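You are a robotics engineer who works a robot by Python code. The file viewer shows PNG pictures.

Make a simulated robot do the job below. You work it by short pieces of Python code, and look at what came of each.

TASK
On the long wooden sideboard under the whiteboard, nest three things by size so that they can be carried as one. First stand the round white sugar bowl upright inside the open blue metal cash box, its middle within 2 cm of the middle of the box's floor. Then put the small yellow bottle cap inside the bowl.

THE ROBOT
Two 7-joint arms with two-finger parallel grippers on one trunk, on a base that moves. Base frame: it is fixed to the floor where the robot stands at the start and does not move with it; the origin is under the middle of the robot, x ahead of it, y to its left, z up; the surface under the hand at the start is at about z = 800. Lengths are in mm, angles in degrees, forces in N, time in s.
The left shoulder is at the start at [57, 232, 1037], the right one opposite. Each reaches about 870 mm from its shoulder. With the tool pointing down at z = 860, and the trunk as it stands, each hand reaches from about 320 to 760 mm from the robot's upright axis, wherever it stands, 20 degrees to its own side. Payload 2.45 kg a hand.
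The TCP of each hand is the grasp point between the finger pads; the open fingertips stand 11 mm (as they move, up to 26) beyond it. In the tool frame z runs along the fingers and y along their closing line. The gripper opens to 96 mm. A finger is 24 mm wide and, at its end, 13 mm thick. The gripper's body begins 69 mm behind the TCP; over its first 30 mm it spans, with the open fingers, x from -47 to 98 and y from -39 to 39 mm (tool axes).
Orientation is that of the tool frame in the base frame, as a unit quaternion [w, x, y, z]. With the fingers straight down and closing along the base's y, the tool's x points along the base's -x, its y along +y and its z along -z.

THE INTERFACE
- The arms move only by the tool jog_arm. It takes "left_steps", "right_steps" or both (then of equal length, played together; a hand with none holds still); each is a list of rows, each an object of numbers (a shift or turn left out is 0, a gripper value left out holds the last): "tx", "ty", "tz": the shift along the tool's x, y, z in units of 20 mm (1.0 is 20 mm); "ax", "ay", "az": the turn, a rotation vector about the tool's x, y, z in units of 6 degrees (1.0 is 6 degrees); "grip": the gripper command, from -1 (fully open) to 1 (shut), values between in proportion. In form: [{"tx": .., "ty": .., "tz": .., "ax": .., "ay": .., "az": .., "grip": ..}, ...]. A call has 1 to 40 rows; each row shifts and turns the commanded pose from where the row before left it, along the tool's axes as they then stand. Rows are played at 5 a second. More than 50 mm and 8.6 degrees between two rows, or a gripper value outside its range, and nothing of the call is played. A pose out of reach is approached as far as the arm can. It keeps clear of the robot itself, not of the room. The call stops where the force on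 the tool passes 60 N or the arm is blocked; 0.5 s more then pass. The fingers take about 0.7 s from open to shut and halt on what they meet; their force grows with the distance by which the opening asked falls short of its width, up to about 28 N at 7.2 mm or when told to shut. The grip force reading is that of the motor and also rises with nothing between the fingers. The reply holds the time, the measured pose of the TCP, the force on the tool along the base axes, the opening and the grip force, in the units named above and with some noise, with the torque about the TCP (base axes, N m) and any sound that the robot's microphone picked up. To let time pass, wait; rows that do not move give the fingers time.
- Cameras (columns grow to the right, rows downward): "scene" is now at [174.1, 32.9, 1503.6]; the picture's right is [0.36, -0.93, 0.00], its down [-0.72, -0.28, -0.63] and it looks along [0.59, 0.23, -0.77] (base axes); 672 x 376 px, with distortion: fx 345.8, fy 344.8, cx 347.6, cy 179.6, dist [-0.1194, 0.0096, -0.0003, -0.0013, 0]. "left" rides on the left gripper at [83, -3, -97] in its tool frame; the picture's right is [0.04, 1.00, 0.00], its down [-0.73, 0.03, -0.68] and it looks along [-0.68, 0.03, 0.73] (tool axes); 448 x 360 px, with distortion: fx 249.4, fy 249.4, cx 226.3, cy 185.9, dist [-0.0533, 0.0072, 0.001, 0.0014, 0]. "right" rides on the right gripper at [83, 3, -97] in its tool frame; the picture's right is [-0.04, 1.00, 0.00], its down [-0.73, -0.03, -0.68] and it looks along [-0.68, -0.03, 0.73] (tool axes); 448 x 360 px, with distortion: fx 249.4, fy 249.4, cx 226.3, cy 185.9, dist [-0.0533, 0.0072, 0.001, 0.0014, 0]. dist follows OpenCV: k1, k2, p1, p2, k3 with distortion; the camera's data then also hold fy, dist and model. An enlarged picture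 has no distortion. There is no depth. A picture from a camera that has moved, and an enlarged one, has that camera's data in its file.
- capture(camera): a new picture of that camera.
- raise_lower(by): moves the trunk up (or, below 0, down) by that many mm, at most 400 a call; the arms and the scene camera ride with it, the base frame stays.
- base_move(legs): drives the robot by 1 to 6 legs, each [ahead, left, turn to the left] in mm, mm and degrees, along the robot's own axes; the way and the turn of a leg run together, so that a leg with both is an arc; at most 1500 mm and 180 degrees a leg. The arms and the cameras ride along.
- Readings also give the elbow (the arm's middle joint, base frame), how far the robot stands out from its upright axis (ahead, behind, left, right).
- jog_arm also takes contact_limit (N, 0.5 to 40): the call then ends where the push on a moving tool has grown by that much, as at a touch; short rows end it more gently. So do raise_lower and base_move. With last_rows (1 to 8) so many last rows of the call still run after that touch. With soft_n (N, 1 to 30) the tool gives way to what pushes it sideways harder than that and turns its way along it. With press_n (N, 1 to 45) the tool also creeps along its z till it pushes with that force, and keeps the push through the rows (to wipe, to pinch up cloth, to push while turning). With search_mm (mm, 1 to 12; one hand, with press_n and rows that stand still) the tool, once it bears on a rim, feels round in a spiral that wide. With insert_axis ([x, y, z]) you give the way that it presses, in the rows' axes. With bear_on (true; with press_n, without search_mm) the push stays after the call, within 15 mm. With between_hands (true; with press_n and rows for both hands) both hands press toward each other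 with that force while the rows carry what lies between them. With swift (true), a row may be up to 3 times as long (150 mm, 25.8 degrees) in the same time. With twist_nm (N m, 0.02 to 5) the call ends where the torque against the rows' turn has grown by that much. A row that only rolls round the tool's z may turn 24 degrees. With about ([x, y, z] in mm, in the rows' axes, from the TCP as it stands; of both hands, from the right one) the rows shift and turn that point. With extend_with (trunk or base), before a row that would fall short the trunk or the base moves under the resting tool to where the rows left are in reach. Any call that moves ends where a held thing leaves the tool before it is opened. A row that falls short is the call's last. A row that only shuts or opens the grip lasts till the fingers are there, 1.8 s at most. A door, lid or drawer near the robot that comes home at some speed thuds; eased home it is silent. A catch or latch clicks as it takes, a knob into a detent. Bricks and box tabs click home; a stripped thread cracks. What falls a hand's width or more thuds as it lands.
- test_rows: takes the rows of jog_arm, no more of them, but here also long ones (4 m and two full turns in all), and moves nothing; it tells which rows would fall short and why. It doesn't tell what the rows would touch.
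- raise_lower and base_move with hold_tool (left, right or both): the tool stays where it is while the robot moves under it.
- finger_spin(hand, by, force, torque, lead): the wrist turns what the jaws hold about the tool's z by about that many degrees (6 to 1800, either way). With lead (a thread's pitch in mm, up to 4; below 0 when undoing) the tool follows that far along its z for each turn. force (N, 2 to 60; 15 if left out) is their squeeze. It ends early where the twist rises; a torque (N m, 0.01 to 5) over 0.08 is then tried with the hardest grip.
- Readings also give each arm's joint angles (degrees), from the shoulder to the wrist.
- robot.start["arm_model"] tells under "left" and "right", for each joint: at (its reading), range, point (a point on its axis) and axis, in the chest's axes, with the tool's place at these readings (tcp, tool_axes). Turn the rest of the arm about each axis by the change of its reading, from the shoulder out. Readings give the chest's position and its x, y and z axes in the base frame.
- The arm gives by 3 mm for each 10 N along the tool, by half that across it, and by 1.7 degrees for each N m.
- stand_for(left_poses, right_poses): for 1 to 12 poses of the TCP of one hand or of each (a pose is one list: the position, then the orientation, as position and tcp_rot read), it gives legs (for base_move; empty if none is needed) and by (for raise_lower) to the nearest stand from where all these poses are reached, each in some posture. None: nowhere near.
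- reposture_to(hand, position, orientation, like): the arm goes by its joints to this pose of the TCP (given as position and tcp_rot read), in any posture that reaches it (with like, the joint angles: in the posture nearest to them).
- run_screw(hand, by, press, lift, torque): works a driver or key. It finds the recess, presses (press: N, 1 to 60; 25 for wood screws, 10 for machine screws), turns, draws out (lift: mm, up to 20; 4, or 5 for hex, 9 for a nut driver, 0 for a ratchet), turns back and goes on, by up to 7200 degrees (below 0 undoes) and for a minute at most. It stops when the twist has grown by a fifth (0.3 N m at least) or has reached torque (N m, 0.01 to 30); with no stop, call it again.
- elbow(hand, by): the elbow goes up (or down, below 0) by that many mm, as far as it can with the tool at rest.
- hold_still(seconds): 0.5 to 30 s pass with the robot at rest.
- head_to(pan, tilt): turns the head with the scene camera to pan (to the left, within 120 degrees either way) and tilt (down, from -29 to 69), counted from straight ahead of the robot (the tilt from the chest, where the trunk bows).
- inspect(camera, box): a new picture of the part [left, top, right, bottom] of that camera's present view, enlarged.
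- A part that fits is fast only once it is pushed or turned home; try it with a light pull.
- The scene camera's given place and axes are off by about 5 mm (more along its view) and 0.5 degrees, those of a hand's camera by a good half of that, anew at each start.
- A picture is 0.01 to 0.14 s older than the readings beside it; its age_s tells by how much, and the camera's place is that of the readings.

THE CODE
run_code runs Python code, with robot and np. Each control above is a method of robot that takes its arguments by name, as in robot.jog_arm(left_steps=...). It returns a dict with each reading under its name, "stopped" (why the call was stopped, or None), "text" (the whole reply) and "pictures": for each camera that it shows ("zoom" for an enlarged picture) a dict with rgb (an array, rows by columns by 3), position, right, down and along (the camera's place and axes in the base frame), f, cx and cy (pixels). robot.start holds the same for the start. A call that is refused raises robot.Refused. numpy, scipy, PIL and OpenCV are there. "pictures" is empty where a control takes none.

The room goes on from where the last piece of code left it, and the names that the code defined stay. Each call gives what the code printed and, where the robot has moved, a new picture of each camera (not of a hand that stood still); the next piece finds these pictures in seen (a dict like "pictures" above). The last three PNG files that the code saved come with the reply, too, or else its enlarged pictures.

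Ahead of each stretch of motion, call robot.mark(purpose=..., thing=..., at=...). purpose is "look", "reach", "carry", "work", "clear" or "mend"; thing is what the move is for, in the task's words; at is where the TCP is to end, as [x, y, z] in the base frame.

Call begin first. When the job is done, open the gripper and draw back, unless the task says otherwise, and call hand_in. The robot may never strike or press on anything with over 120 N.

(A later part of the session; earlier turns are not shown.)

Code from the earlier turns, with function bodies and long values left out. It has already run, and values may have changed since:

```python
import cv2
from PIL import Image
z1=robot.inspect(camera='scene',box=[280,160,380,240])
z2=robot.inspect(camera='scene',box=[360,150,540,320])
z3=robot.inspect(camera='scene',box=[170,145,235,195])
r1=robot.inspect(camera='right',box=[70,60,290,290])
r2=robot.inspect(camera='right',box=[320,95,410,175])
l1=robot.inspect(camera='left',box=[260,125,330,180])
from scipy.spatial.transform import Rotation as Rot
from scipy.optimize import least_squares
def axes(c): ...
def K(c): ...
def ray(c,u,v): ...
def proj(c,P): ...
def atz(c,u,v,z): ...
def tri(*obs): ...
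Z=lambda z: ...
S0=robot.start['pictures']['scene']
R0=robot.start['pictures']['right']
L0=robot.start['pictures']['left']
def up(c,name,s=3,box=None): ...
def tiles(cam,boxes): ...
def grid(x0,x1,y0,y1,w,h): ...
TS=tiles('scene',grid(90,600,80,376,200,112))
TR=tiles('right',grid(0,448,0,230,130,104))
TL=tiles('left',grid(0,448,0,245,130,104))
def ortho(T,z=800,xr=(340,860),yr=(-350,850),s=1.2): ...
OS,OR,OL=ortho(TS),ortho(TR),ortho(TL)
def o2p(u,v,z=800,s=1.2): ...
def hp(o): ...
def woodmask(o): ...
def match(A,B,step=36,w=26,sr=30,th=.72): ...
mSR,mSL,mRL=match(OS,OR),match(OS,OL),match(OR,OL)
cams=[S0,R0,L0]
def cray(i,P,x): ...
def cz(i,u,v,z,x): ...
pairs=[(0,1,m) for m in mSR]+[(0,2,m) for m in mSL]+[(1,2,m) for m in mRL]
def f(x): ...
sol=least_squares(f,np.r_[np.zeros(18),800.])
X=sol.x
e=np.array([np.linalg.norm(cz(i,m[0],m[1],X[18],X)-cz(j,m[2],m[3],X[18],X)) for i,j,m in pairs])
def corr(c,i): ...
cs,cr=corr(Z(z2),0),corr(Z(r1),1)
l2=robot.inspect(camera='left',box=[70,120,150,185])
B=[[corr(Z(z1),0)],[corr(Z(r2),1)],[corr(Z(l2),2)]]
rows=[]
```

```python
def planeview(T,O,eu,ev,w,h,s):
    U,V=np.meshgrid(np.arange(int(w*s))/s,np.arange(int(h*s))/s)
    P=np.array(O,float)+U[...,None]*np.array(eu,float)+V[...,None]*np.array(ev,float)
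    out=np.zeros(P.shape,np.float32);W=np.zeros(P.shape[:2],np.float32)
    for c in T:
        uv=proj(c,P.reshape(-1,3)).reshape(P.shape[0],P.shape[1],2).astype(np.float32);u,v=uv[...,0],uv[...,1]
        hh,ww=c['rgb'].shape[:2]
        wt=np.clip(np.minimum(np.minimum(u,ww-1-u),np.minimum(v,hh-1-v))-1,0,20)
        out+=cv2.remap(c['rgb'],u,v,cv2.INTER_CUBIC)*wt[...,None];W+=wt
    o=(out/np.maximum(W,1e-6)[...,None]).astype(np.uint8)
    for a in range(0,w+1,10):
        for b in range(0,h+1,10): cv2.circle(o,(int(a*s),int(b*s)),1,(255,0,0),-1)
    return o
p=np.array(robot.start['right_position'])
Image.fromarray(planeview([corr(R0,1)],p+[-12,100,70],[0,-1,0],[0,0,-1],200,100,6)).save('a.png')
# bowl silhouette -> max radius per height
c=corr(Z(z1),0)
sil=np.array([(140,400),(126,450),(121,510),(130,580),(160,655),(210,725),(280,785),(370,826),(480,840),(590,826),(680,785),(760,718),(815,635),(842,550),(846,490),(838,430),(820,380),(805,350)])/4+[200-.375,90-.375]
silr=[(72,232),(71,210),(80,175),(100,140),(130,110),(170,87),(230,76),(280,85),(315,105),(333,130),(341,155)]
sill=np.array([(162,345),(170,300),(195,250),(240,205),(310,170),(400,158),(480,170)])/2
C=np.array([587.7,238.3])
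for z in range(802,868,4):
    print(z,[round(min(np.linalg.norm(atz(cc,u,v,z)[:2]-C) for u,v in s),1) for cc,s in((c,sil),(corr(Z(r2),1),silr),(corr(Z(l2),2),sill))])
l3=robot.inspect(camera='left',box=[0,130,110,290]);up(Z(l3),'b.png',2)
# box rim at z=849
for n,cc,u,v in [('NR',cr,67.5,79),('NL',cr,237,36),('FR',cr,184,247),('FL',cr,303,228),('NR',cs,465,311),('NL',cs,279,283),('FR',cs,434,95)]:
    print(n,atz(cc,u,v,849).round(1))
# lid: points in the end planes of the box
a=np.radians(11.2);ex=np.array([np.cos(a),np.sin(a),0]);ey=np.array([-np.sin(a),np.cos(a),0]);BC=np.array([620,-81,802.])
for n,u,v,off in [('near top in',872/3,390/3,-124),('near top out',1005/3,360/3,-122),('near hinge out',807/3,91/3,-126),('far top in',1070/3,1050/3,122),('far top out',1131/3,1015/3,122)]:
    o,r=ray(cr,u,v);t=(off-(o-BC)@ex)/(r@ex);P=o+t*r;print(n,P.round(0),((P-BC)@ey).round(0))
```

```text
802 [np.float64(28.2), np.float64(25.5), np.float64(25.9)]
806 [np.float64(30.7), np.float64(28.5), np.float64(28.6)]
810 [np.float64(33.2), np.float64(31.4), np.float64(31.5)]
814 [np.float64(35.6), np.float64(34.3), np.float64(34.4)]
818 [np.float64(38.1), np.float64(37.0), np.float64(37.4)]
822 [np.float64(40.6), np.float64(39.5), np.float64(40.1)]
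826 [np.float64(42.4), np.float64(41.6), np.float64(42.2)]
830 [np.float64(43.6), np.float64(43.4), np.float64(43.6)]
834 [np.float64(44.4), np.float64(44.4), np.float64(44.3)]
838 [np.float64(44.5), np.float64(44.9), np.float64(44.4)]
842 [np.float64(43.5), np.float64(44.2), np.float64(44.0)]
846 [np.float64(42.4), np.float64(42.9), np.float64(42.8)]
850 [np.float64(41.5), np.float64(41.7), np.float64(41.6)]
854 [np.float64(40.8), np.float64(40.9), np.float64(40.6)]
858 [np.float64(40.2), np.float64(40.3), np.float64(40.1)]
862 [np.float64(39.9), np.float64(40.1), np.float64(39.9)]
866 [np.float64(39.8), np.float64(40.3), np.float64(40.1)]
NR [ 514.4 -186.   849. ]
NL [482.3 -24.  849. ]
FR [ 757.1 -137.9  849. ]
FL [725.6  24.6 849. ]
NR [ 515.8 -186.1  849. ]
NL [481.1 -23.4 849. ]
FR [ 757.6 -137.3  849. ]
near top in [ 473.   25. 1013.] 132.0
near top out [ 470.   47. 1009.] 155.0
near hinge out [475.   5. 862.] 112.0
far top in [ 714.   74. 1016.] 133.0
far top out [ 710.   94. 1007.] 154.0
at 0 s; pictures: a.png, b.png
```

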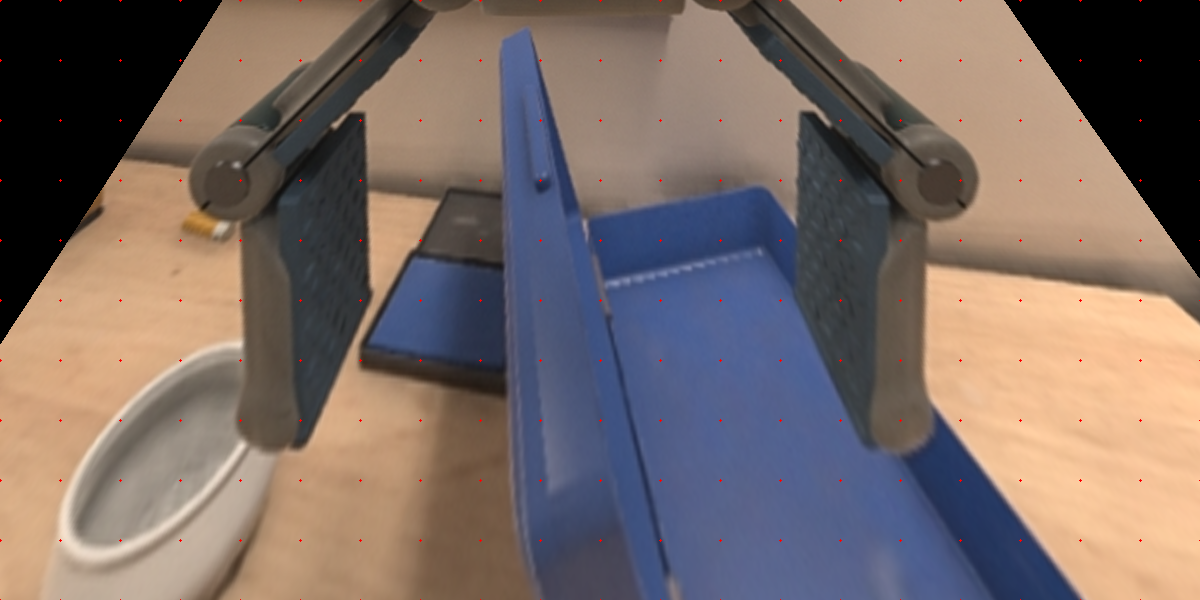

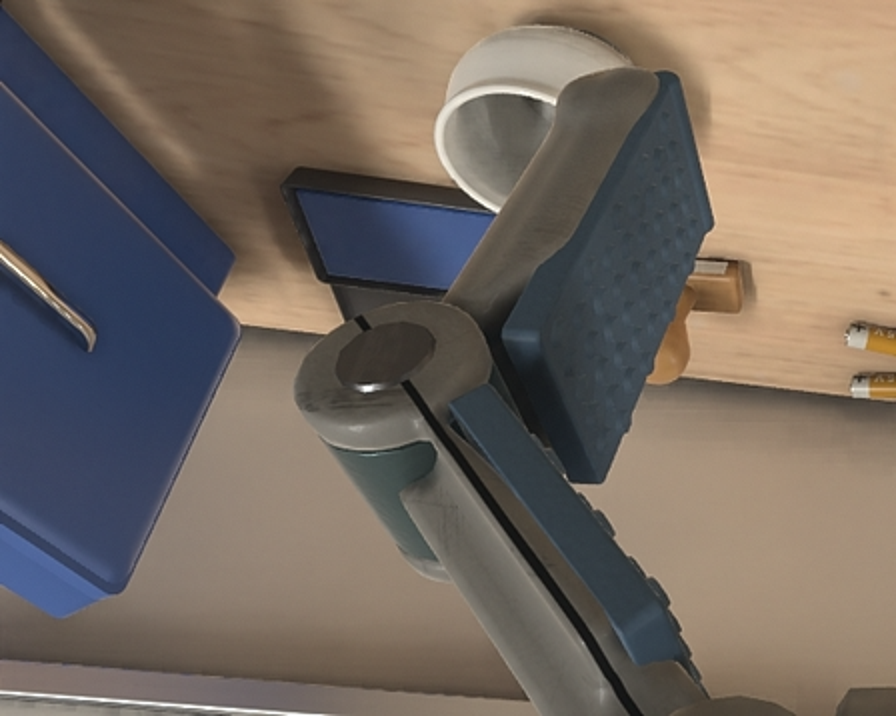

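```python
D=[0,0,1,0]
print(robot.stand_for(right_poses=[[588,238,866]+D,[620,-81,868]+D,[590,70,1115]+D],left_poses=[[587,604,830]+D])['text'])
print(robot.stand_for(left_poses=[[620,-81,860]+D,[620,-81,1000]+D])['text'])
robot.mark(purpose='look',thing='floor beside the sideboard',at=robot.start['right_position'])
r=robot.head_to(pan=-40,tilt=60);print(r['text'])
H=r['pictures'].get('scene') or robot.capture(camera='scene')['pictures']['scene']
up(H,'a.png',2)
```

```text
legs: [[0.0, 300.0, 0.0]]
by: 0.0
legs: [[-75.0, 0.0, 0.0], [0.0, 0.0, -60.0]]
by: 0.0
t: 1.7
left_position: [375.1, 461.4, 1129.8]
left_tcp_rot: [-0.001, 0.0, 1.0, -0.001]
left_ft_force: [0.6, 0.1, 0.5]
left_moment: [0.01, -0.01, 0.04]
left_grip_width: 96.0
left_grasp_force: 0.0
left_joint angles: [11.1, 120.3, 24.6, 95.1, 124.4, -108.9, 17.6]
left_elbow: [81.6, 523.0, 1221.3]
right_position: [451.4, 28.5, 1078.1]
right_tcp_rot: [0.0, 0.0, 1.0, 0.0]
right_ft_force: [0.8, 0.1, -0.6]
right_moment: [0.01, -0.01, 0.01]
right_grip_width: 96.0
right_grasp_force: 0.1
right_joint angles: [116.7, 8.0, -67.5, 84.4, 105.1, -115.3, 83.1]
right_elbow: [384.9, -251.0, 1147.0]
trunk travel left (down, up): [-207.0, 360.0]
robot x, y, heading: [4.3, -0.7, -0.0]
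stands out: [499.0, 309.0, 601.0, 321.0]
chest position: [42.7, 2.4, 1038.3]
chest axes: [[0.983, -0.0005, -0.1838], [0.0, 1.0, -0.0027], [0.1838, 0.0027, 0.983]]
head pan, tilt: [-40.0, 59.9]
at 2 s; pictures: scene, a.png
```

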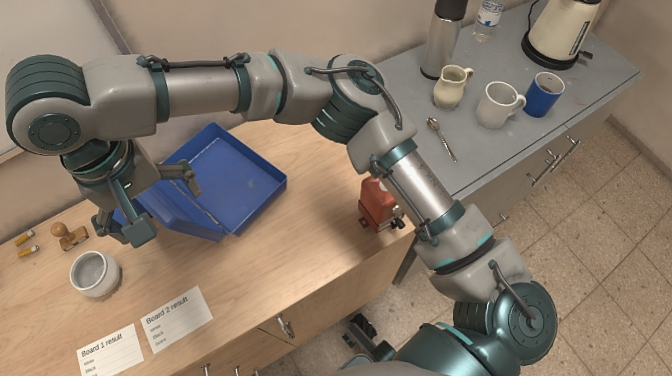

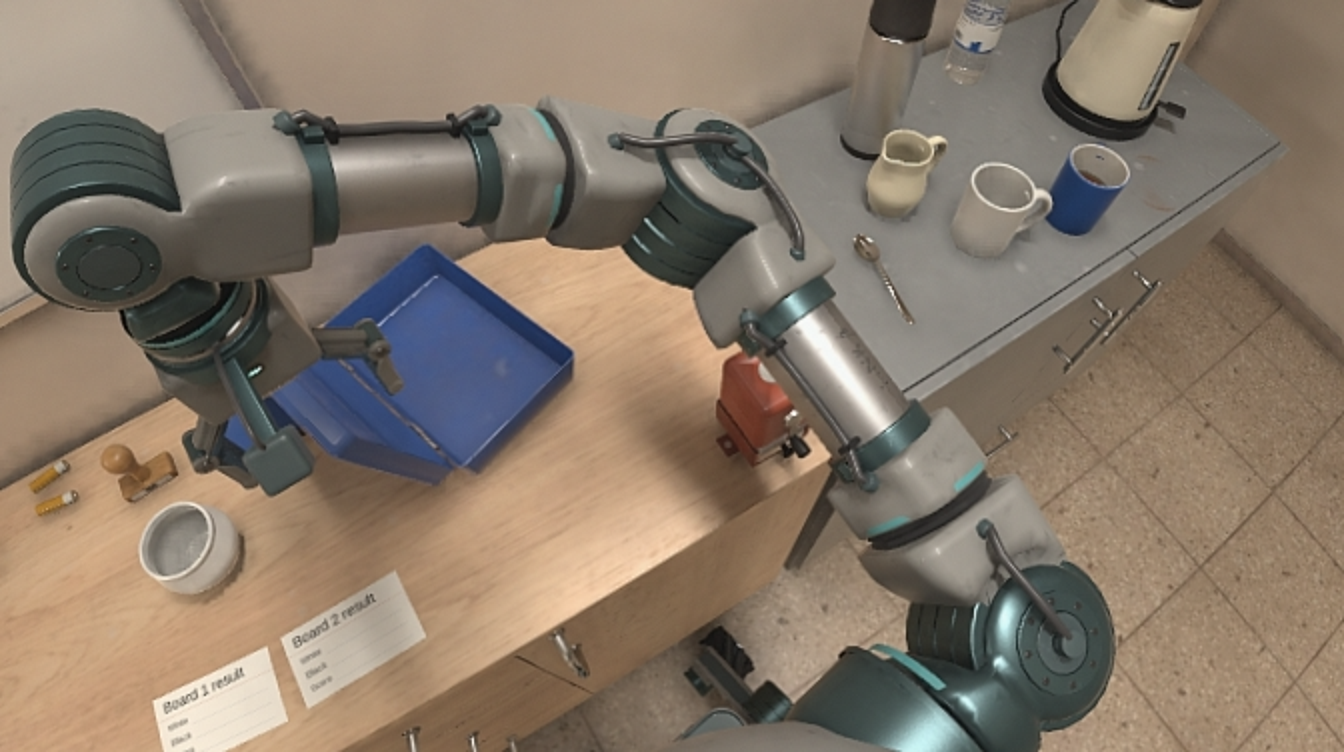

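```python
for n,u,v,z in [('wheel',716,626,60),('wheel',698,645,100),('wheel',752,665,60),('edge',830,458,802),('edge',340,745,802),('floor line',785,566,0),('floor line',555,748,0),('counter',920,400,850),('counter',1288,148,850),('flask',870,140,850),('leg',790,566,0),('wall',1222,230,0),('wall',1340,350,0),('red',750,460,802)]:
    print(n,atz(H,u/2,v/2,z).round(0))
for u,v in [(110,318),(600,690)]: print('edge0',atz(S0,u/2,v/2,802).round(0))
for u,v in [(180,470),(570,745)]: print('floor0',atz(S0,u/2,v/2,0).round(0))
w=robot.inspect(camera='scene',box=[260,280,430,376]);up(Z(w),'a.png',2)
h2=robot.inspect(camera='scene',box=[100,110,300,250]);up(Z(h2),'b.png',2)
```

```text
wheel [ 286. -214.   60.]
wheel [ 277. -160.  100.]
wheel [ 184. -219.   60.]
edge [ 270. -331.  802.]
edge [350. 217. 802.]
floor line [ 291. -417.    0.]
floor line [312. 172.   0.]
counter [ 246. -430.  850.]
counter [  140. -1220.   850.]
flask [ 547. -682.  850.]
leg [ 284. -425.    0.]
wall [  117. -2154.     0.]
wall [ -365. -2054.     0.]
red [ 324. -263.  802.]
edge0 [ 457. 1101.  802.]
edge0 [290. 176. 802.]
floor0 [ 463. 1611.    0.]
floor0 [303. 348.   0.]
at 2 s; pictures: a.png, b.png
```

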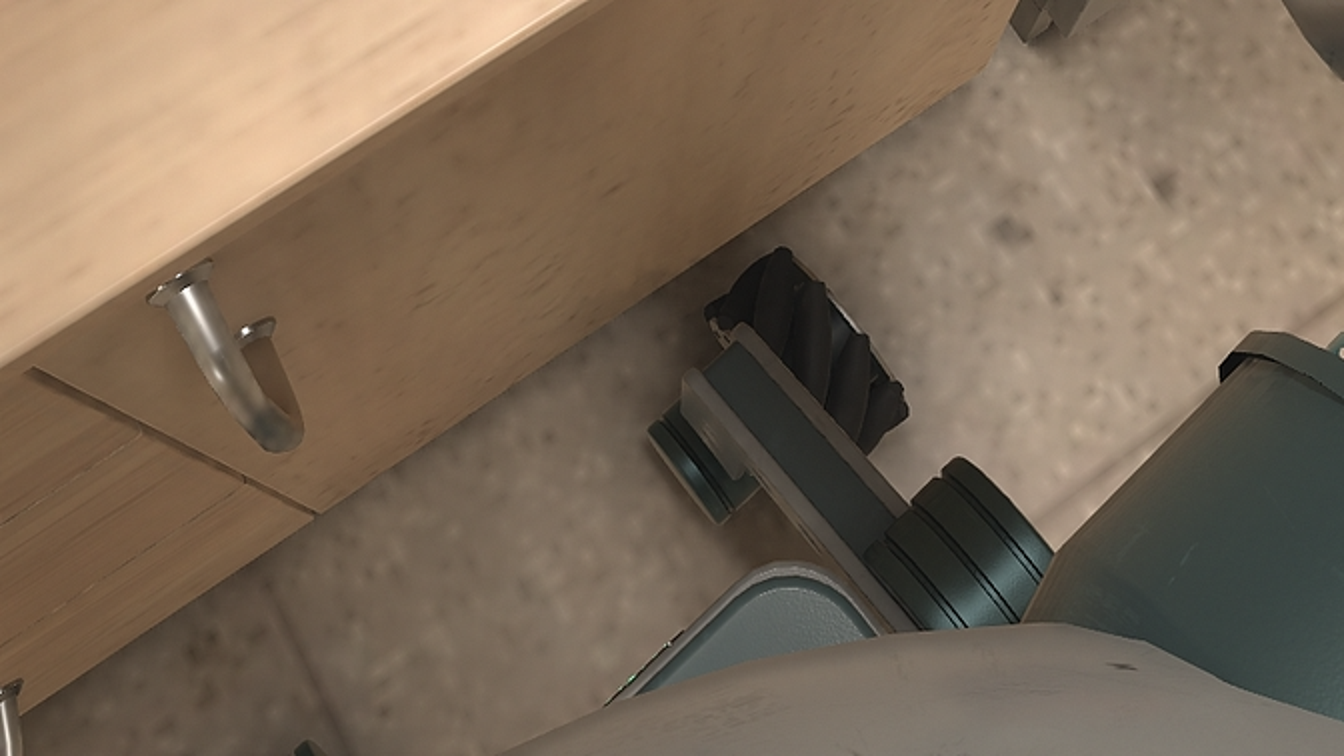

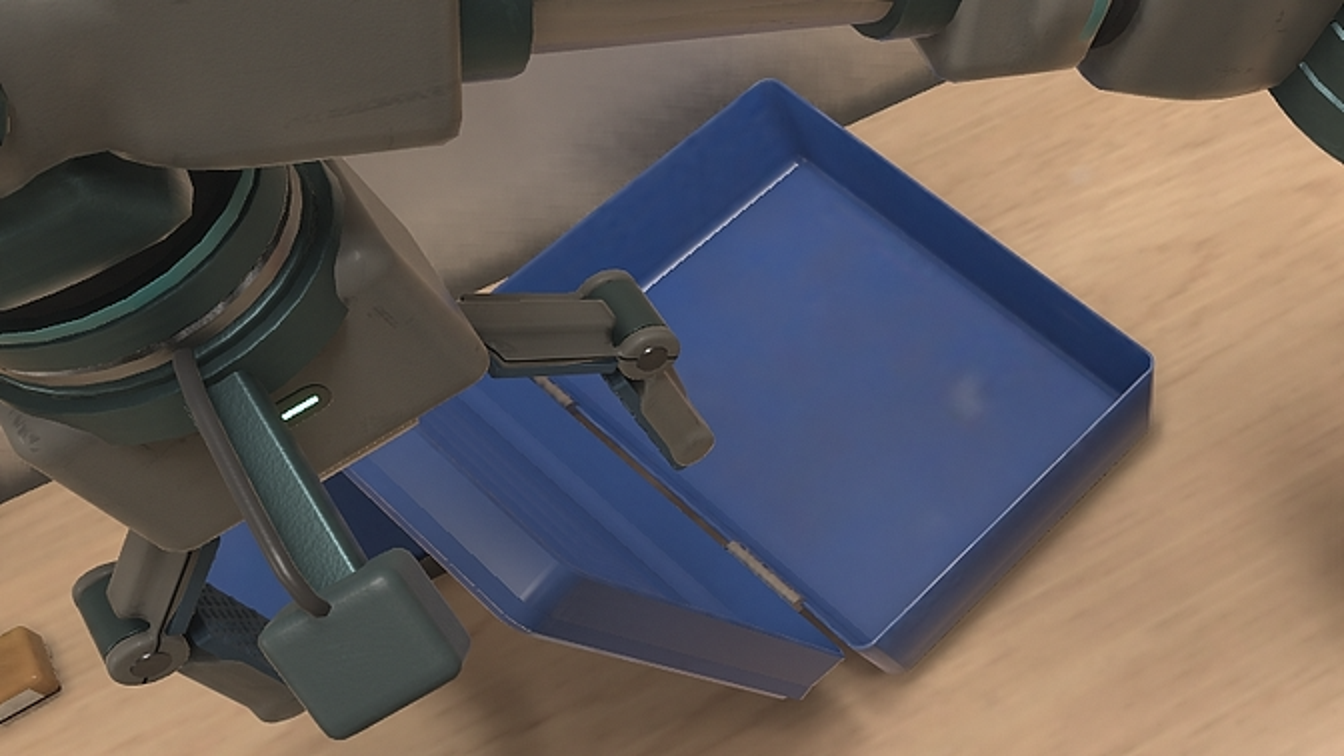

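```python
from scipy.spatial.transform import Slerp
from scipy.interpolate import BSpline
def q2R(q): return Rot.from_quat([q[1],q[2],q[3],q[0]])
RD=q2R([0,0,1,0])
def yawR(d): return Rot.from_euler('z',d,degrees=True)*RD
def to_rows(p0,R0_,Ps,Rs,grips=None):
    rows=[];p=np.array(p0,float);R=R0_
    for i,(P,Q) in enumerate(zip(Ps,Rs)):
        t=R.inv().apply(np.array(P)-p)/20;a=np.degrees((R.inv()*Q).as_rotvec())/6
        d=dict(zip(('tx','ty','tz','ax','ay','az'),map(float,np.r_[t,a])))
        if grips is not None and grips[i] is not None: d['grip']=float(grips[i])
        rows.append(d);p=np.array(P,float);R=Q
    return rows
def curve(ctrl,vmax=35,ramp=3):
    c=np.array(ctrl,float);k=min(3,len(c)-1)
    kn=np.r_[[0]*k,np.linspace(0,1,len(c)-k+1),[1]*k];P=BSpline(kn,c,k)(np.linspace(0,1,800))
    s=np.r_[0,np.cumsum(np.linalg.norm(np.diff(P,axis=0),axis=1))]
    n=2
    while True:
        i=np.arange(n);v=np.minimum(1,np.minimum(i+1,n-i)/(ramp+1))
        if v.sum()*vmax>=s[-1]: break
        n+=1
    fr=np.cumsum(v)/v.sum()
    return np.stack([np.interp(fr*s[-1],s,P[:,j]) for j in range(3)],1),fr
def plan(st,ctrl,Rend=None,vmax=35,grip=None,ramp=3):
    p0=np.array(st['right_position'],float);Ra=q2R(st['right_tcp_rot'])
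    Ps,fr=curve([p0]+list(ctrl),vmax,ramp)
    Rs=Slerp([0,1],Rot.concatenate([Ra,Rend if Rend is not None else Ra]))(np.clip(fr,0,1))
    return to_rows(p0,Ra,Ps,[Rs[i] for i in range(len(Ps))],None if grip is None else [grip]*len(Ps)),Ps
def gw(w): return 1-2*w/96
def show(r):
    for k in ('stopped','t','right_position','right_tcp_rot','right_ft_force','right_moment','right_grip_width','right_grasp_force','right_joint angles','right_elbow','robot x, y, heading','chest position'): print(k,r.get(k))
    for l in r['text'].split('\n'):
        if not l.startswith(('left_','right_','t:','trunk','robot x','stands','chest','head')): print('>>',l)
st=r
off=np.array([38,470,0])
W=[(588,238,1000),(588,238,866),(580,238,1000),(560,180,1110),(550,50,1115),(560,-60,1090),(600,-81,1000),(620,-81,930),(620,-81,866),(600,-81,1000),(550,50,1080),(560,400,1020),(587,604,920),(587,604,828)]
Ps=[np.array(w)-off for w in W]
print(robot.test_rows(right_steps=to_rows(st['right_position'],RD,Ps,[RD]*len(Ps)))['text'])
print(robot.stand_for(right_poses=[list(W[i])+D for i in (1,3,4,5,6,7,8,12,13)])['text'])
oh=planeview([H],[800,500,802],[0,-1,0],[-1,0,0],1100,600,1.2);Image.fromarray(oh).save('a.png')
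of=planeview([S0],[600,1400,0],[0,-1,0],[-1,0,0],1400,1100,.7);Image.fromarray(of).save('b.png')
```

```text
every row is in reach
legs: [[0.0, 300.0, 0.0], [0.0, 0.0, 60.0]]
by: 0.0
at 2 s; pictures: scene, a.png, b.png
```

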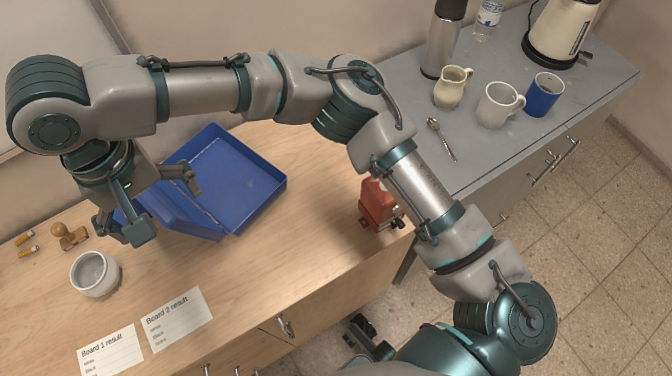

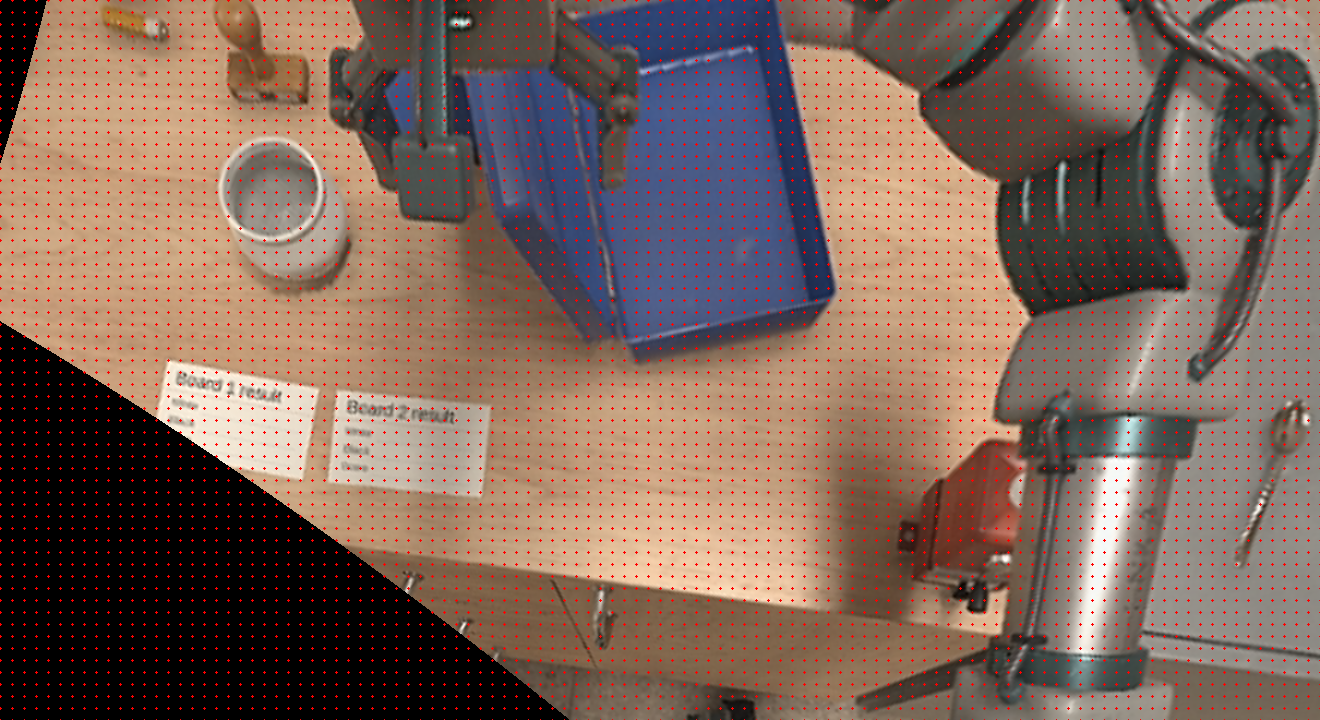

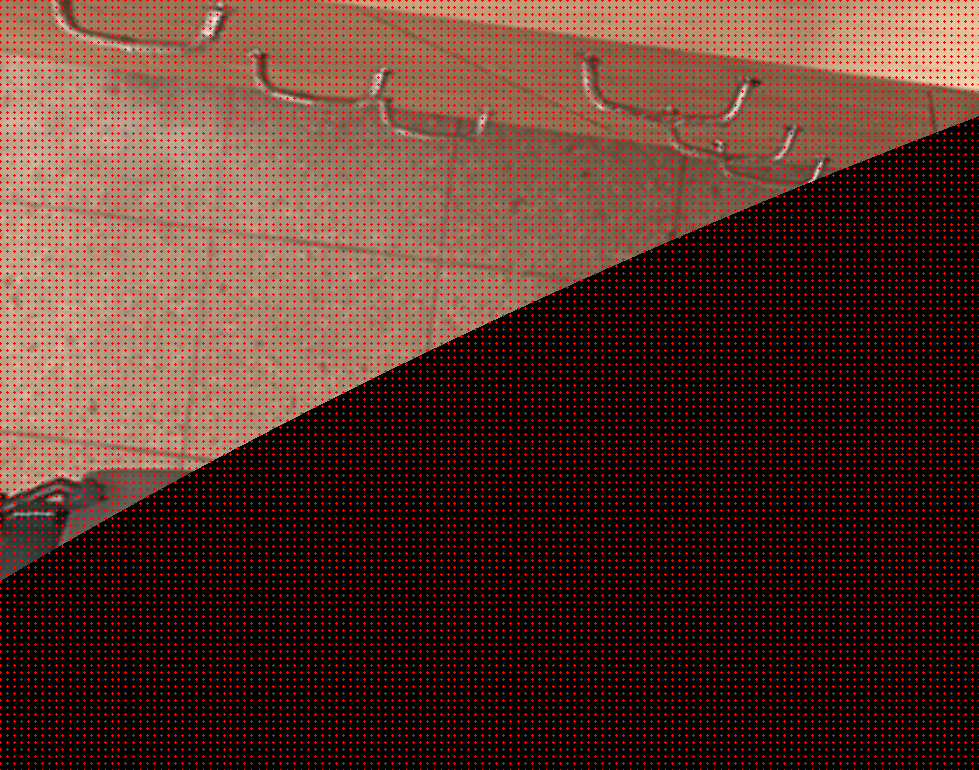

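```python
for off in ([25,470,0],[15,455,0],[15,485,0]):
    Ps=[np.array(w)-off for w in W]
    print(off,robot.test_rows(right_steps=to_rows(st['right_position'],RD,Ps,[RD]*len(Ps)))['text'])
robot.mark(purpose='look',thing='floor to the left, before the side step',at=st['right_position'])
st=robot.head_to(pan=80,tilt=62)
```

```text
[25, 470, 0] every row is in reach
[15, 455, 0] every row is in reach
[15, 485, 0] every row is in reach
at 4 s; pictures: scene
```

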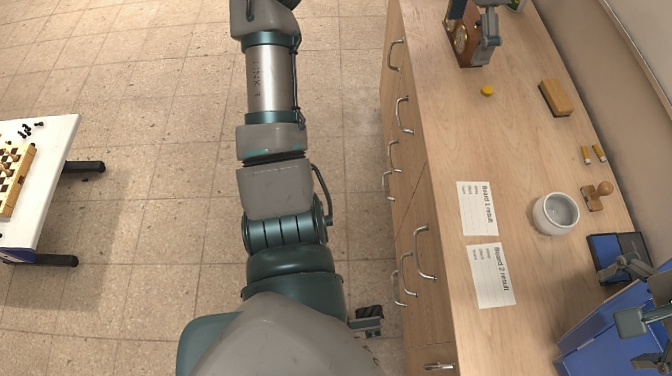

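```python
H2=seen['scene']
print(atz(H2,78,262,0).round(0),atz(H2,104,167,0).round(0),atz(H2,80,115,740).round(0),atz(H2,35,255,740).round(0),atz(H2,383,310,70).round(0))
assert atz(H2,80,115,740)[0]<-380 and atz(H2,78,262,0)[0]<-400
robot.mark(purpose='reach',thing='white sugar bowl',at=[476,494,1078])
st=robot.base_move(legs=[[25,465,0]]);show(st)
st=robot.head_to(pan=-22,tilt=44)
```

```text
[-1080.   630.     0.] [-1019.  1142.    -0.] [-574.  814.  740.] [-617.  384.  740.] [273. 210.  70.]
stopped None
t 7.5
right_position [476.7, 495.0, 1076.4]
right_tcp_rot [-0.001, -0.001, 1.0, -0.002]
right_ft_force [1.1, 0.3, -0.6]
right_moment [0.02, 0.01, -0.02]
right_grip_width 96.0
right_grasp_force 0.0
right_joint angles [116.7, 7.9, -67.6, 84.4, 105.1, -115.3, 83.1]
right_elbow [410.7, 216.3, 1143.4]
robot x, y, heading [22.9, 465.9, 0.1]
chest position [66.3, 467.7, 1038.9]
at 10 s; pictures: scene, right, left
```

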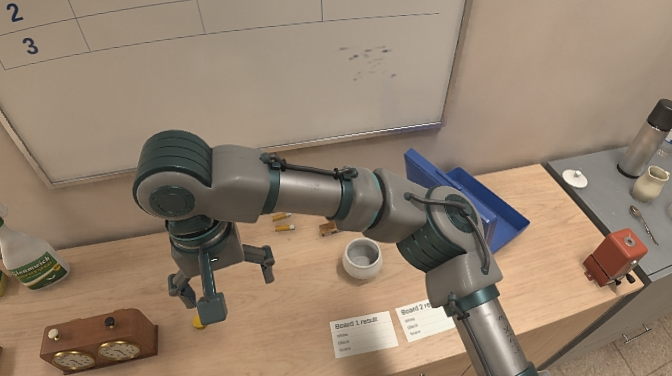

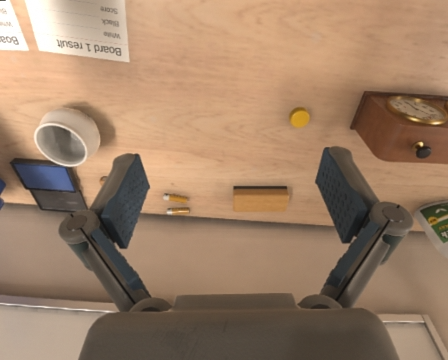

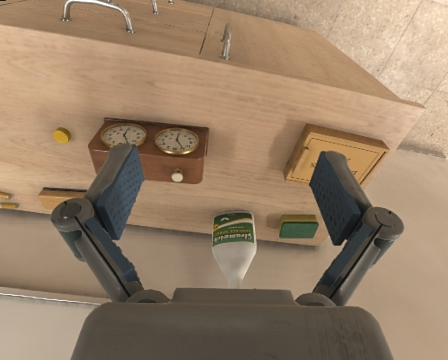

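```python
R1=seen['right'];S1=seen['scene'];L1=seen['left']
rb=Z(robot.inspect(camera='right',box=[22,98,112,175]));rc=Z(robot.inspect(camera='right',box=[265,90,335,145]));lc=Z(robot.inspect(camera='left',box=[28,108,98,163]));sb=Z(robot.inspect(camera='scene',box=[312,225,412,295]))
bv=lambda c,z=866:planeview([c],[650,310,z],[0,-1,0],[-1,0,0],140,140,3)
cv=lambda c,z=815:planeview([c],[620,640,z],[0,-1,0],[-1,0,0],70,70,6)
Image.fromarray(np.vstack([np.hstack([bv(Z(r2)),bv(rb),bv(sb)]),np.hstack([cv(Z(l1)),cv(rc),cv(lc)])])).save('a.png')
AM=robot.start['arm_model']['right']
def fk(q,s):
    R=np.eye(3);t=np.zeros(3);pts=[]
    for i in range(7):
        p=np.array(AM['point'][i]);a=np.array(AM['axis'][i]);a=a/np.linalg.norm(a)
        pts.append(R@p+t)
        Ri=Rot.from_rotvec(a*np.radians(q[i]-AM['at'][i])).as_matrix()
        t=t+R@(p-Ri@p);R=R@Ri
    C=np.array(s['chest axes']).T;c=np.array(s['chest position'])
    return C@(R@np.array(AM['tcp'])+t)+c,Rot.from_matrix(C@R@np.array(AM['tool_axes']).T),np.array(pts)@C.T+c
def err(q,s,P,Q):
    p,R,_=fk(q,s);return np.r_[P-p,200*(Q*R.inv()).as_rotvec()]
def ik(q,s,P,Q):
    q=np.array(q,float)
    for _ in range(6):
        e=err(q,s,P,Q);J=np.stack([(e-err(q+.01*np.eye(7)[i],s,P,Q))/.01 for i in range(7)],1)
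        q+=J.T@np.linalg.solve(J@J.T+1e-3*np.eye(6),e)
    return q
LID=np.array([BC+ex*a+ey*b+[0,0,h-802] for a in np.linspace(-126,126,26) for b,h in((132,1016),(155,1009),(145,975),(122,980))])
def segd(a,b):
    t=np.clip((LID-a)@(b-a)/((b-a)@(b-a)),0,1);return np.linalg.norm(LID-a-t[:,None]*(b-a),axis=1).min()
def armclear(q,s):
    p,R,pts=fk(q,s);return round(segd(pts[1],pts[3])),round(segd(pts[3],pts[5])),round(segd(pts[5],p))
def sim(s,Ps,Q=RD,q=None,every=2):
    q=s['right_joint angles'] if q is None else q
    for i,P in enumerate(Ps):
        q=ik(q,s,P,Q)
        if i%every==0 or i==len(Ps)-1: print(np.round(P),q.round(0),fk(q,s)[2][3].round(0),armclear(q,s))
    return q
print(fk(st['right_joint angles'],st)[0],st['right_position'])
rows,Ps=plan(st,[(530,330,1060),(583,238,1030),(586,238,960)],RD,40)
q=sim(st,Ps);q=sim(st,np.linspace(Ps[-1],[588,238,866],5),q=q)
print(robot.test_rows(right_steps=rows))
```

```text
[ 471.53047987  490.45046561 1082.07095087] [475.9, 492.2, 1077.7]
[ 479.  484. 1077.] [ 116.    9.  -68.   84.  104. -115.   82.] [ 410.  207. 1142.] (216, 216, 432)
[ 493.  442. 1071.] [ 115.   15.  -68.   87.  104. -116.   79.] [ 408.  172. 1132.] (185, 185, 388)
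[ 519.  376. 1060.] [ 112.   23.  -67.   89.  102. -117.   71.] [ 399.  122. 1117.] (147, 147, 317)
[ 546.  312. 1042.] [ 110.   31.  -68.   88.   98. -117.   61.] [ 386.   81. 1100.] (126, 126, 247)
[ 574.  257. 1007.] [ 106.   37.  -69.   86.   94. -115.   52.] [ 373.   50. 1079.] (117, 114, 185)
[585. 239. 969.] [ 103.   39.  -70.   87.   91. -111.   48.] [ 367.   38. 1060.] (112, 98, 165)
[586. 238. 960.] [ 102.   39.  -71.   87.   90. -110.   48.] [ 366.   36. 1056.] (111, 94, 165)
[586. 238. 960.] [ 102.   39.  -71.   87.   90. -110.   48.] [ 366.   36. 1056.] (111, 94, 165)
[587. 238. 913.] [  98.   41.  -72.   90.   88. -106.   48.] [ 362.   30. 1033.] (108, 75, 164)
[588. 238. 866.] [  93.   42.  -74.   91.   85. -101.   48.] [ 358.   26. 1012.] (110, 62, 164)
{'stopped': None, 'text': 'every row is in reach', 'every row is in reach': '', 'pictures': {}}
at 10 s; pictures: scene, a.png
```

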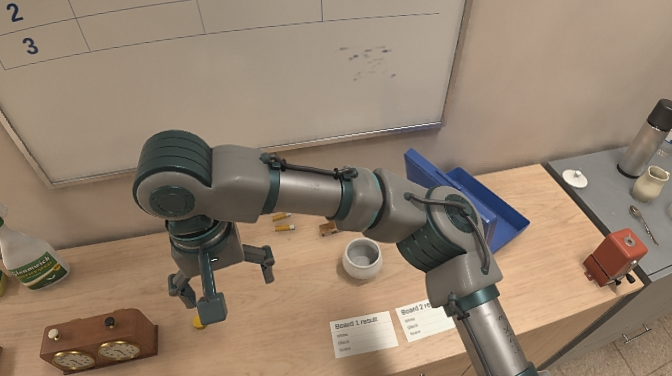

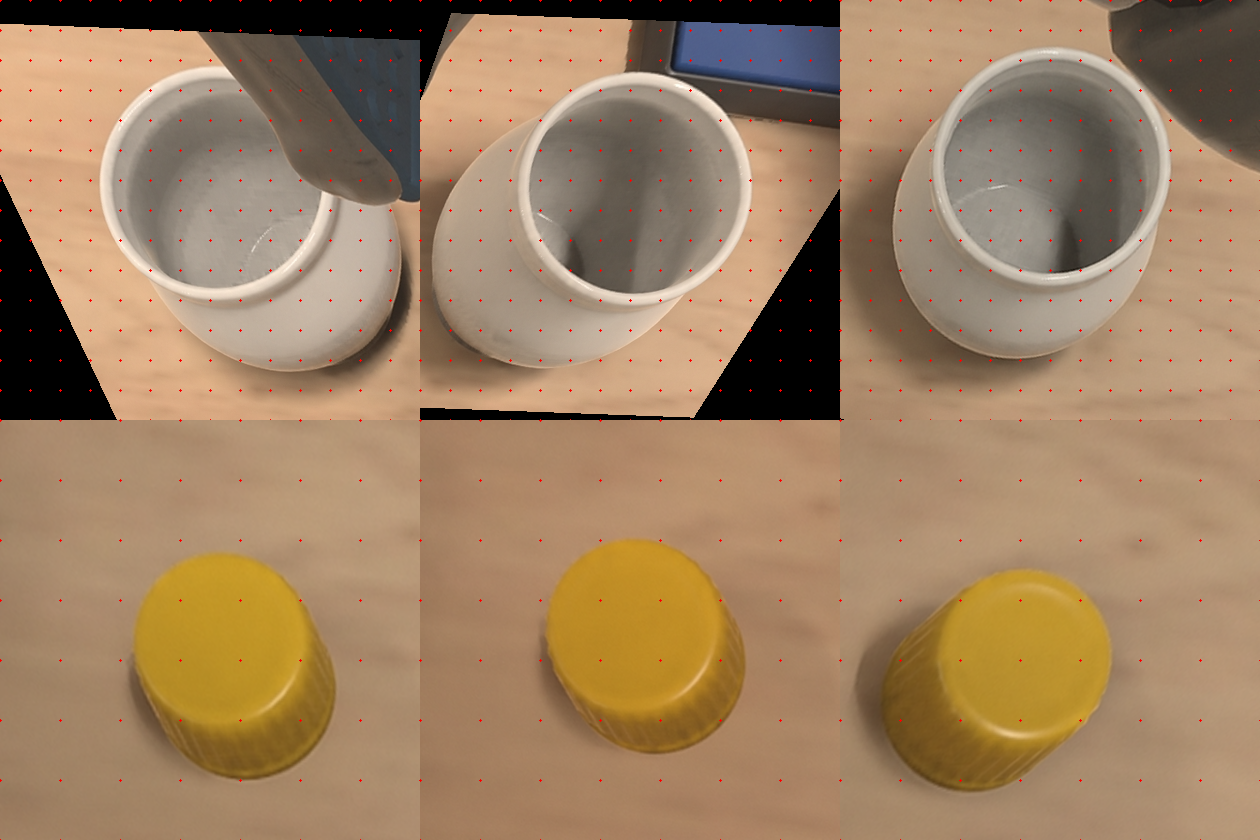

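```python
def ik_elb(q,s,P,Q,ez):
    return least_squares(lambda x:np.r_[err(x,s,np.array(P,float),Q),.3*(fk(x,s)[2][3][2]-ez)],q).x
PRE=[585,238,945]
for ez in (1150,1200,1240):
    qq=ik_elb(q,st,PRE,RD,ez);print(ez,qq.round(0),fk(qq,st)[2][3].round(0),armclear(qq,st))
qp=ik_elb(q,st,PRE,RD,1210)
q0=np.array(st['right_joint angles'])
for t in np.linspace(0,1,7):
    x=q0+(qp-q0)*t;print(fk(x,st)[0].round(0),armclear(x,st))
print('down');q1=sim(st,np.linspace(PRE,[588,238,866],5),q=qp)
Pc,_=curve([(588,238,866),(588,238,990),(560,215,1125),(535,60,1125),(545,-75,1120),(610,-84,1010),(620,-81,940)],35)
print('carry');q2=sim(st,Pc,q=q1);q3=sim(st,np.linspace(Pc[-1],[620,-81,866],4),q=q2)
```

```text
1150 [ 126.   40. -109.   89.  109.  -88.   45.] [ 341.   33. 1150.] (187, 158, 165)
1200 [ 137.   35. -128.   89.  120.  -78.   41.] [ 330.   54. 1200.] (234, 193, 165)
1240 [ 145.   28. -142.   89.  132.  -70.   34.] [ 320.   85. 1240.] (275, 216, 165)
[ 472.  490. 1082.] (223, 223, 441)
[ 494.  469. 1057.] (218, 218, 412)
[ 517.  438. 1032.] (217, 217, 375)
[ 540.  398. 1009.] (219, 219, 330)
[560. 350. 987.] (224, 224, 281)
[576. 296. 966.] (233, 219, 225)
[585. 238. 945.] (244, 200, 165)
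down
[585. 238. 945.] [ 139.   34. -131.   89.  123.  -76.   39.] [ 327.   61. 1210.] (244, 200, 165)
[586. 238. 906.] [ 136.   34. -133.   90.  121.  -72.   40.] [ 336.   60. 1195.] (227, 177, 164)
[588. 238. 866.] [ 133.   33. -134.   91.  118.  -68.   41.] [ 346.   61. 1180.] (209, 154, 164)
carry
[588. 238. 874.] [ 133.   34. -134.   91.  119.  -69.   41.] [ 344.   61. 1183.] (213, 159, 164)
[587. 237. 917.] [ 137.   34. -132.   89.  121.  -73.   40.] [ 334.   60. 1199.] (232, 183, 164)
[583. 233. 984.] [ 142.   34. -130.   86.  125.  -81.   38.] [ 317.   60. 1223.] (260, 221, 160)
[ 574.  219. 1050.] [ 148.   34. -128.   82.  128.  -89.   35.] [ 299.   59. 1243.] (286, 257, 154)
[ 559.  182. 1103.] [ 152.   37. -128.   78.  129.  -97.   30.] [ 276.   46. 1254.] (306, 283, 148)
[ 546.  119. 1123.] [ 155.   42. -130.   76.  126. -102.   23.] [ 255.   20. 1248.] (315, 285, 127)
[ 540.   52. 1124.] [ 156.   47. -132.   71.  122. -105.   15.] [ 242.   -2. 1235.] (316, 278, 109)
[ 544.  -15. 1117.] [ 154.   49. -134.   62.  118. -106.    5.] [ 243.  -12. 1221.] (308, 270, 114)
[ 568.  -64. 1080.] [ 147.   48. -134.   52.  117. -103.   -5.] [ 266.  -10. 1201.] (278, 241, 123)
[ 597.  -80. 1021.] [ 138.   47. -134.   46.  117.  -97.   -9.] [ 293.   -5. 1174.] (240, 197, 123)
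[615. -82. 965.] [ 132.   47. -134.   45.  118.  -91.   -9.] [ 307.   -4. 1150.] (213, 159, 122)
[620. -81. 940.] [ 129.   47. -134.   46.  119.  -89.   -9.] [ 311.   -6. 1140.] (204, 143, 122)
[620. -81. 940.] [ 129.   47. -134.   46.  119.  -89.   -9.] [ 311.   -6. 1140.] (204, 143, 122)
[620. -81. 891.] [ 126.   49. -134.   50.  118.  -83.   -7.] [ 310.  -14. 1122.] (196, 118, 122)
[620. -81. 866.] [ 123.   50. -134.   51.  118.  -80.   -7.] [ 311.  -16. 1112.] (191, 105, 122)
at 10 s; pictures: none, as the robot has not moved
```

```python
qp=ik_elb(q,st,PRE,RD,1200)
robot.mark(purpose='reach',thing='white sugar bowl',at=[587.5,238,870])
st=robot.reposture_to(hand='right',position=[586,238,945],orientation=[0,0,1,0],like=[float(x) for x in qp]);show(st)
print(armclear(st['right_joint angles'],st))
```

```text
stopped None
t 12.5
right_position [585.3, 238.3, 944.6]
right_tcp_rot [0.0, 0.0, 1.0, -0.001]
right_ft_force [-0.8, -0.3, -0.4]
right_moment [0.01, 0.01, 0.0]
right_grip_width 96.0
right_grasp_force 0.0
right_joint angles [135.4, 37.2, -122.9, 89.4, 117.5, -81.3, 42.1]
right_elbow [332.1, 43.4, 1187.7]
robot x, y, heading [22.9, 465.4, 0.1]
chest position [67.3, 465.3, 1038.2]
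(223, 184, 163)
at 12 s; pictures: scene, right
```

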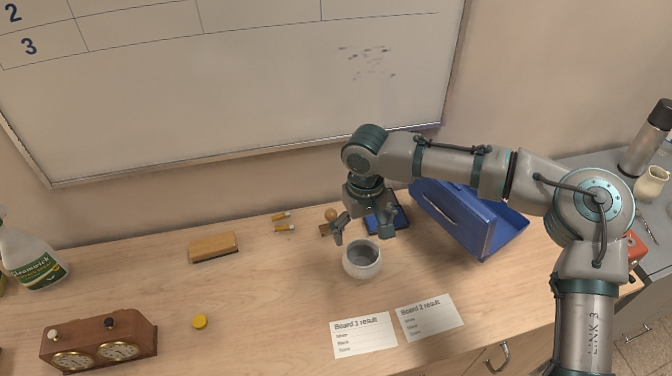

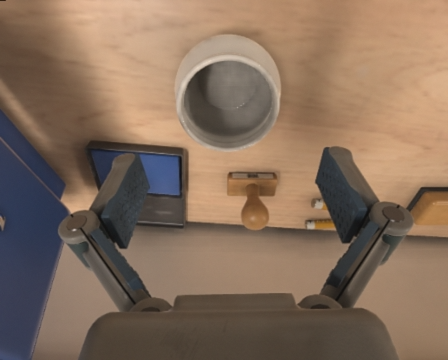

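```python
R2=seen['right']
rb2=Z(robot.inspect(camera='right',box=[160,25,300,160]))
Image.fromarray(planeview([rb2],[650,300,866],[0,-1,0],[-1,0,0],120,130,7)).save('a.png')
sf=Z(robot.inspect(camera='scene',box=[300,180,430,290]));
p=np.array(st['right_position'])
Image.fromarray(planeview([R2],p+[-12,100,70],[0,-1,0],[0,0,-1],200,100,6)).save('b.png');up(sf,'c.png',2)
```

```text
at 12 s; pictures: a.png, b.png, c.png
```

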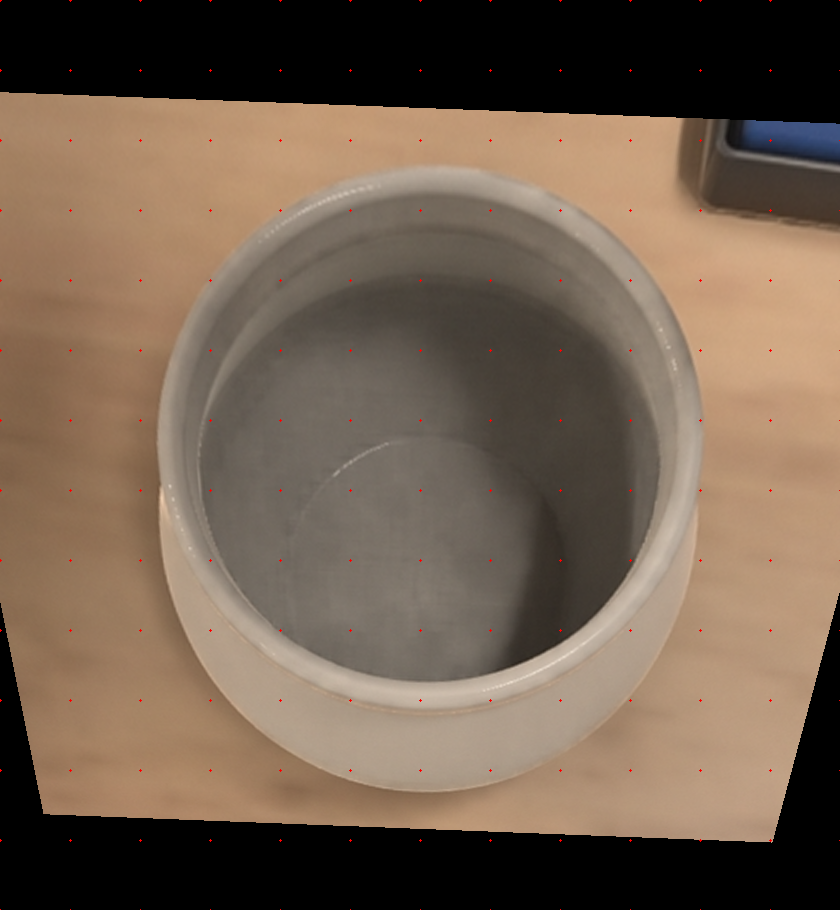

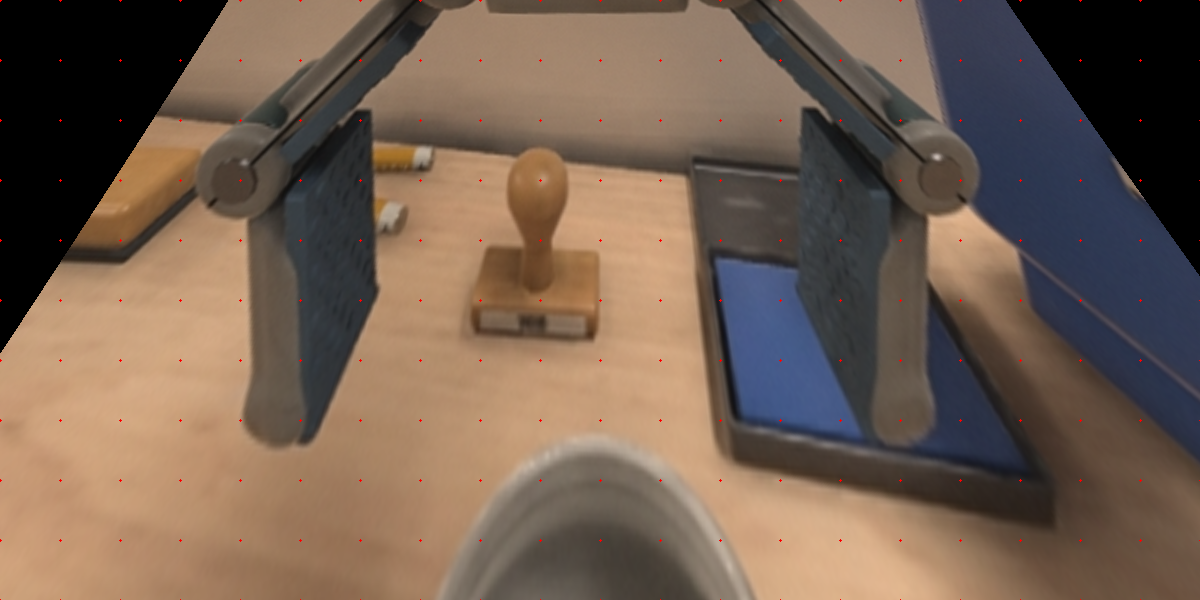

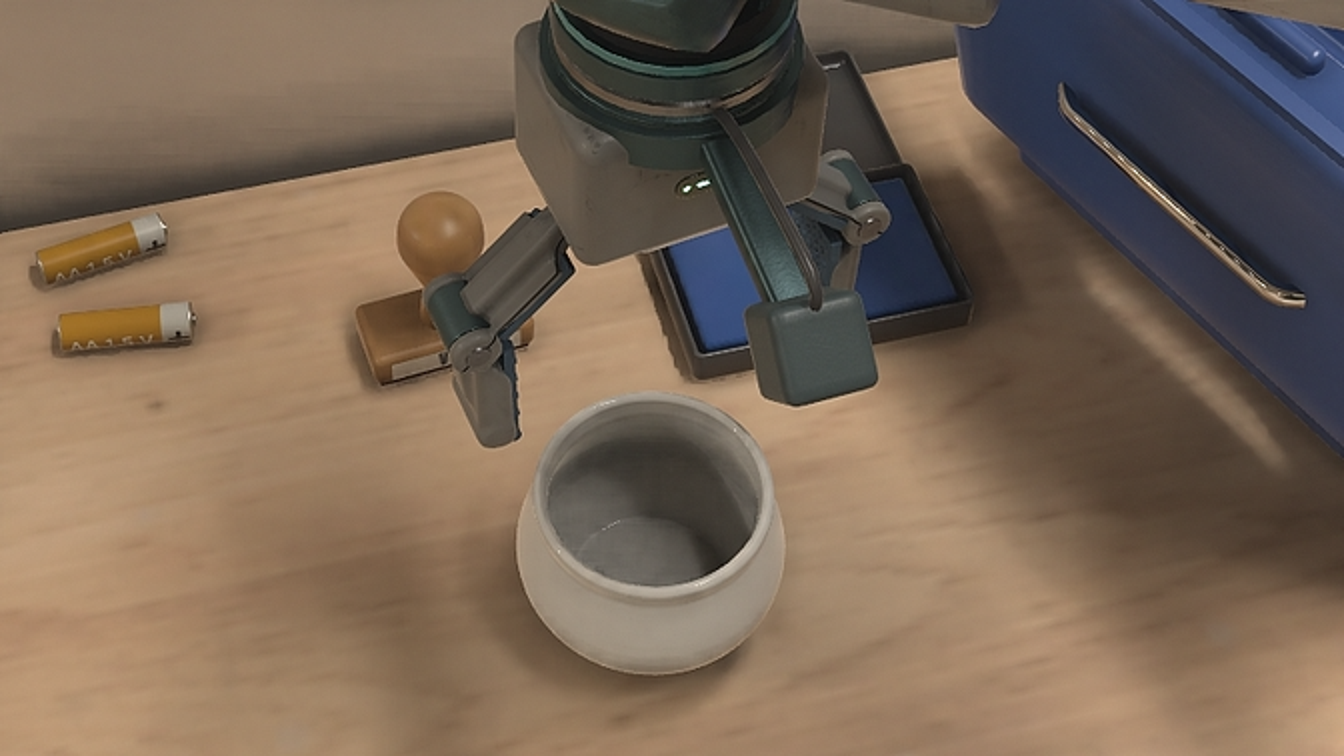

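```python
rows,Ps=plan(st,[(587.5,237.2,905),(587.5,237.2,875),(587.5,237.2,838)],RD,18,ramp=3)
print(Ps.round(0).tolist())
st=robot.jog_arm(right_steps=rows);show(st);print(armclear(st['right_joint angles'],st))
```

```text
[[586.0, 238.0, 940.0], [586.0, 238.0, 931.0], [587.0, 238.0, 918.0], [587.0, 237.0, 900.0], [587.0, 237.0, 882.0], [587.0, 237.0, 865.0], [587.0, 237.0, 851.0], [587.0, 237.0, 842.0], [588.0, 237.0, 838.0]]
stopped None
t 14.6
right_position [587.2, 236.3, 839.2]
right_tcp_rot [0.0, 0.0, 1.0, -0.002]
right_ft_force [0.6, -0.6, -0.2]
right_moment [-0.01, -0.03, 0.04]
right_grip_width 96.0
right_grasp_force 0.1
right_joint angles [123.3, 38.9, -122.6, 92.6, 107.6, -72.4, 45.9]
right_elbow [350.6, 36.6, 1134.3]
robot x, y, heading [22.9, 465.4, 0.1]
chest position [66.4, 465.6, 1040.7]
>> right joints allow a turn about the tool's z of: [130.0, -220.0]
(169, 116, 162)
at 15 s; pictures: scene, right
```

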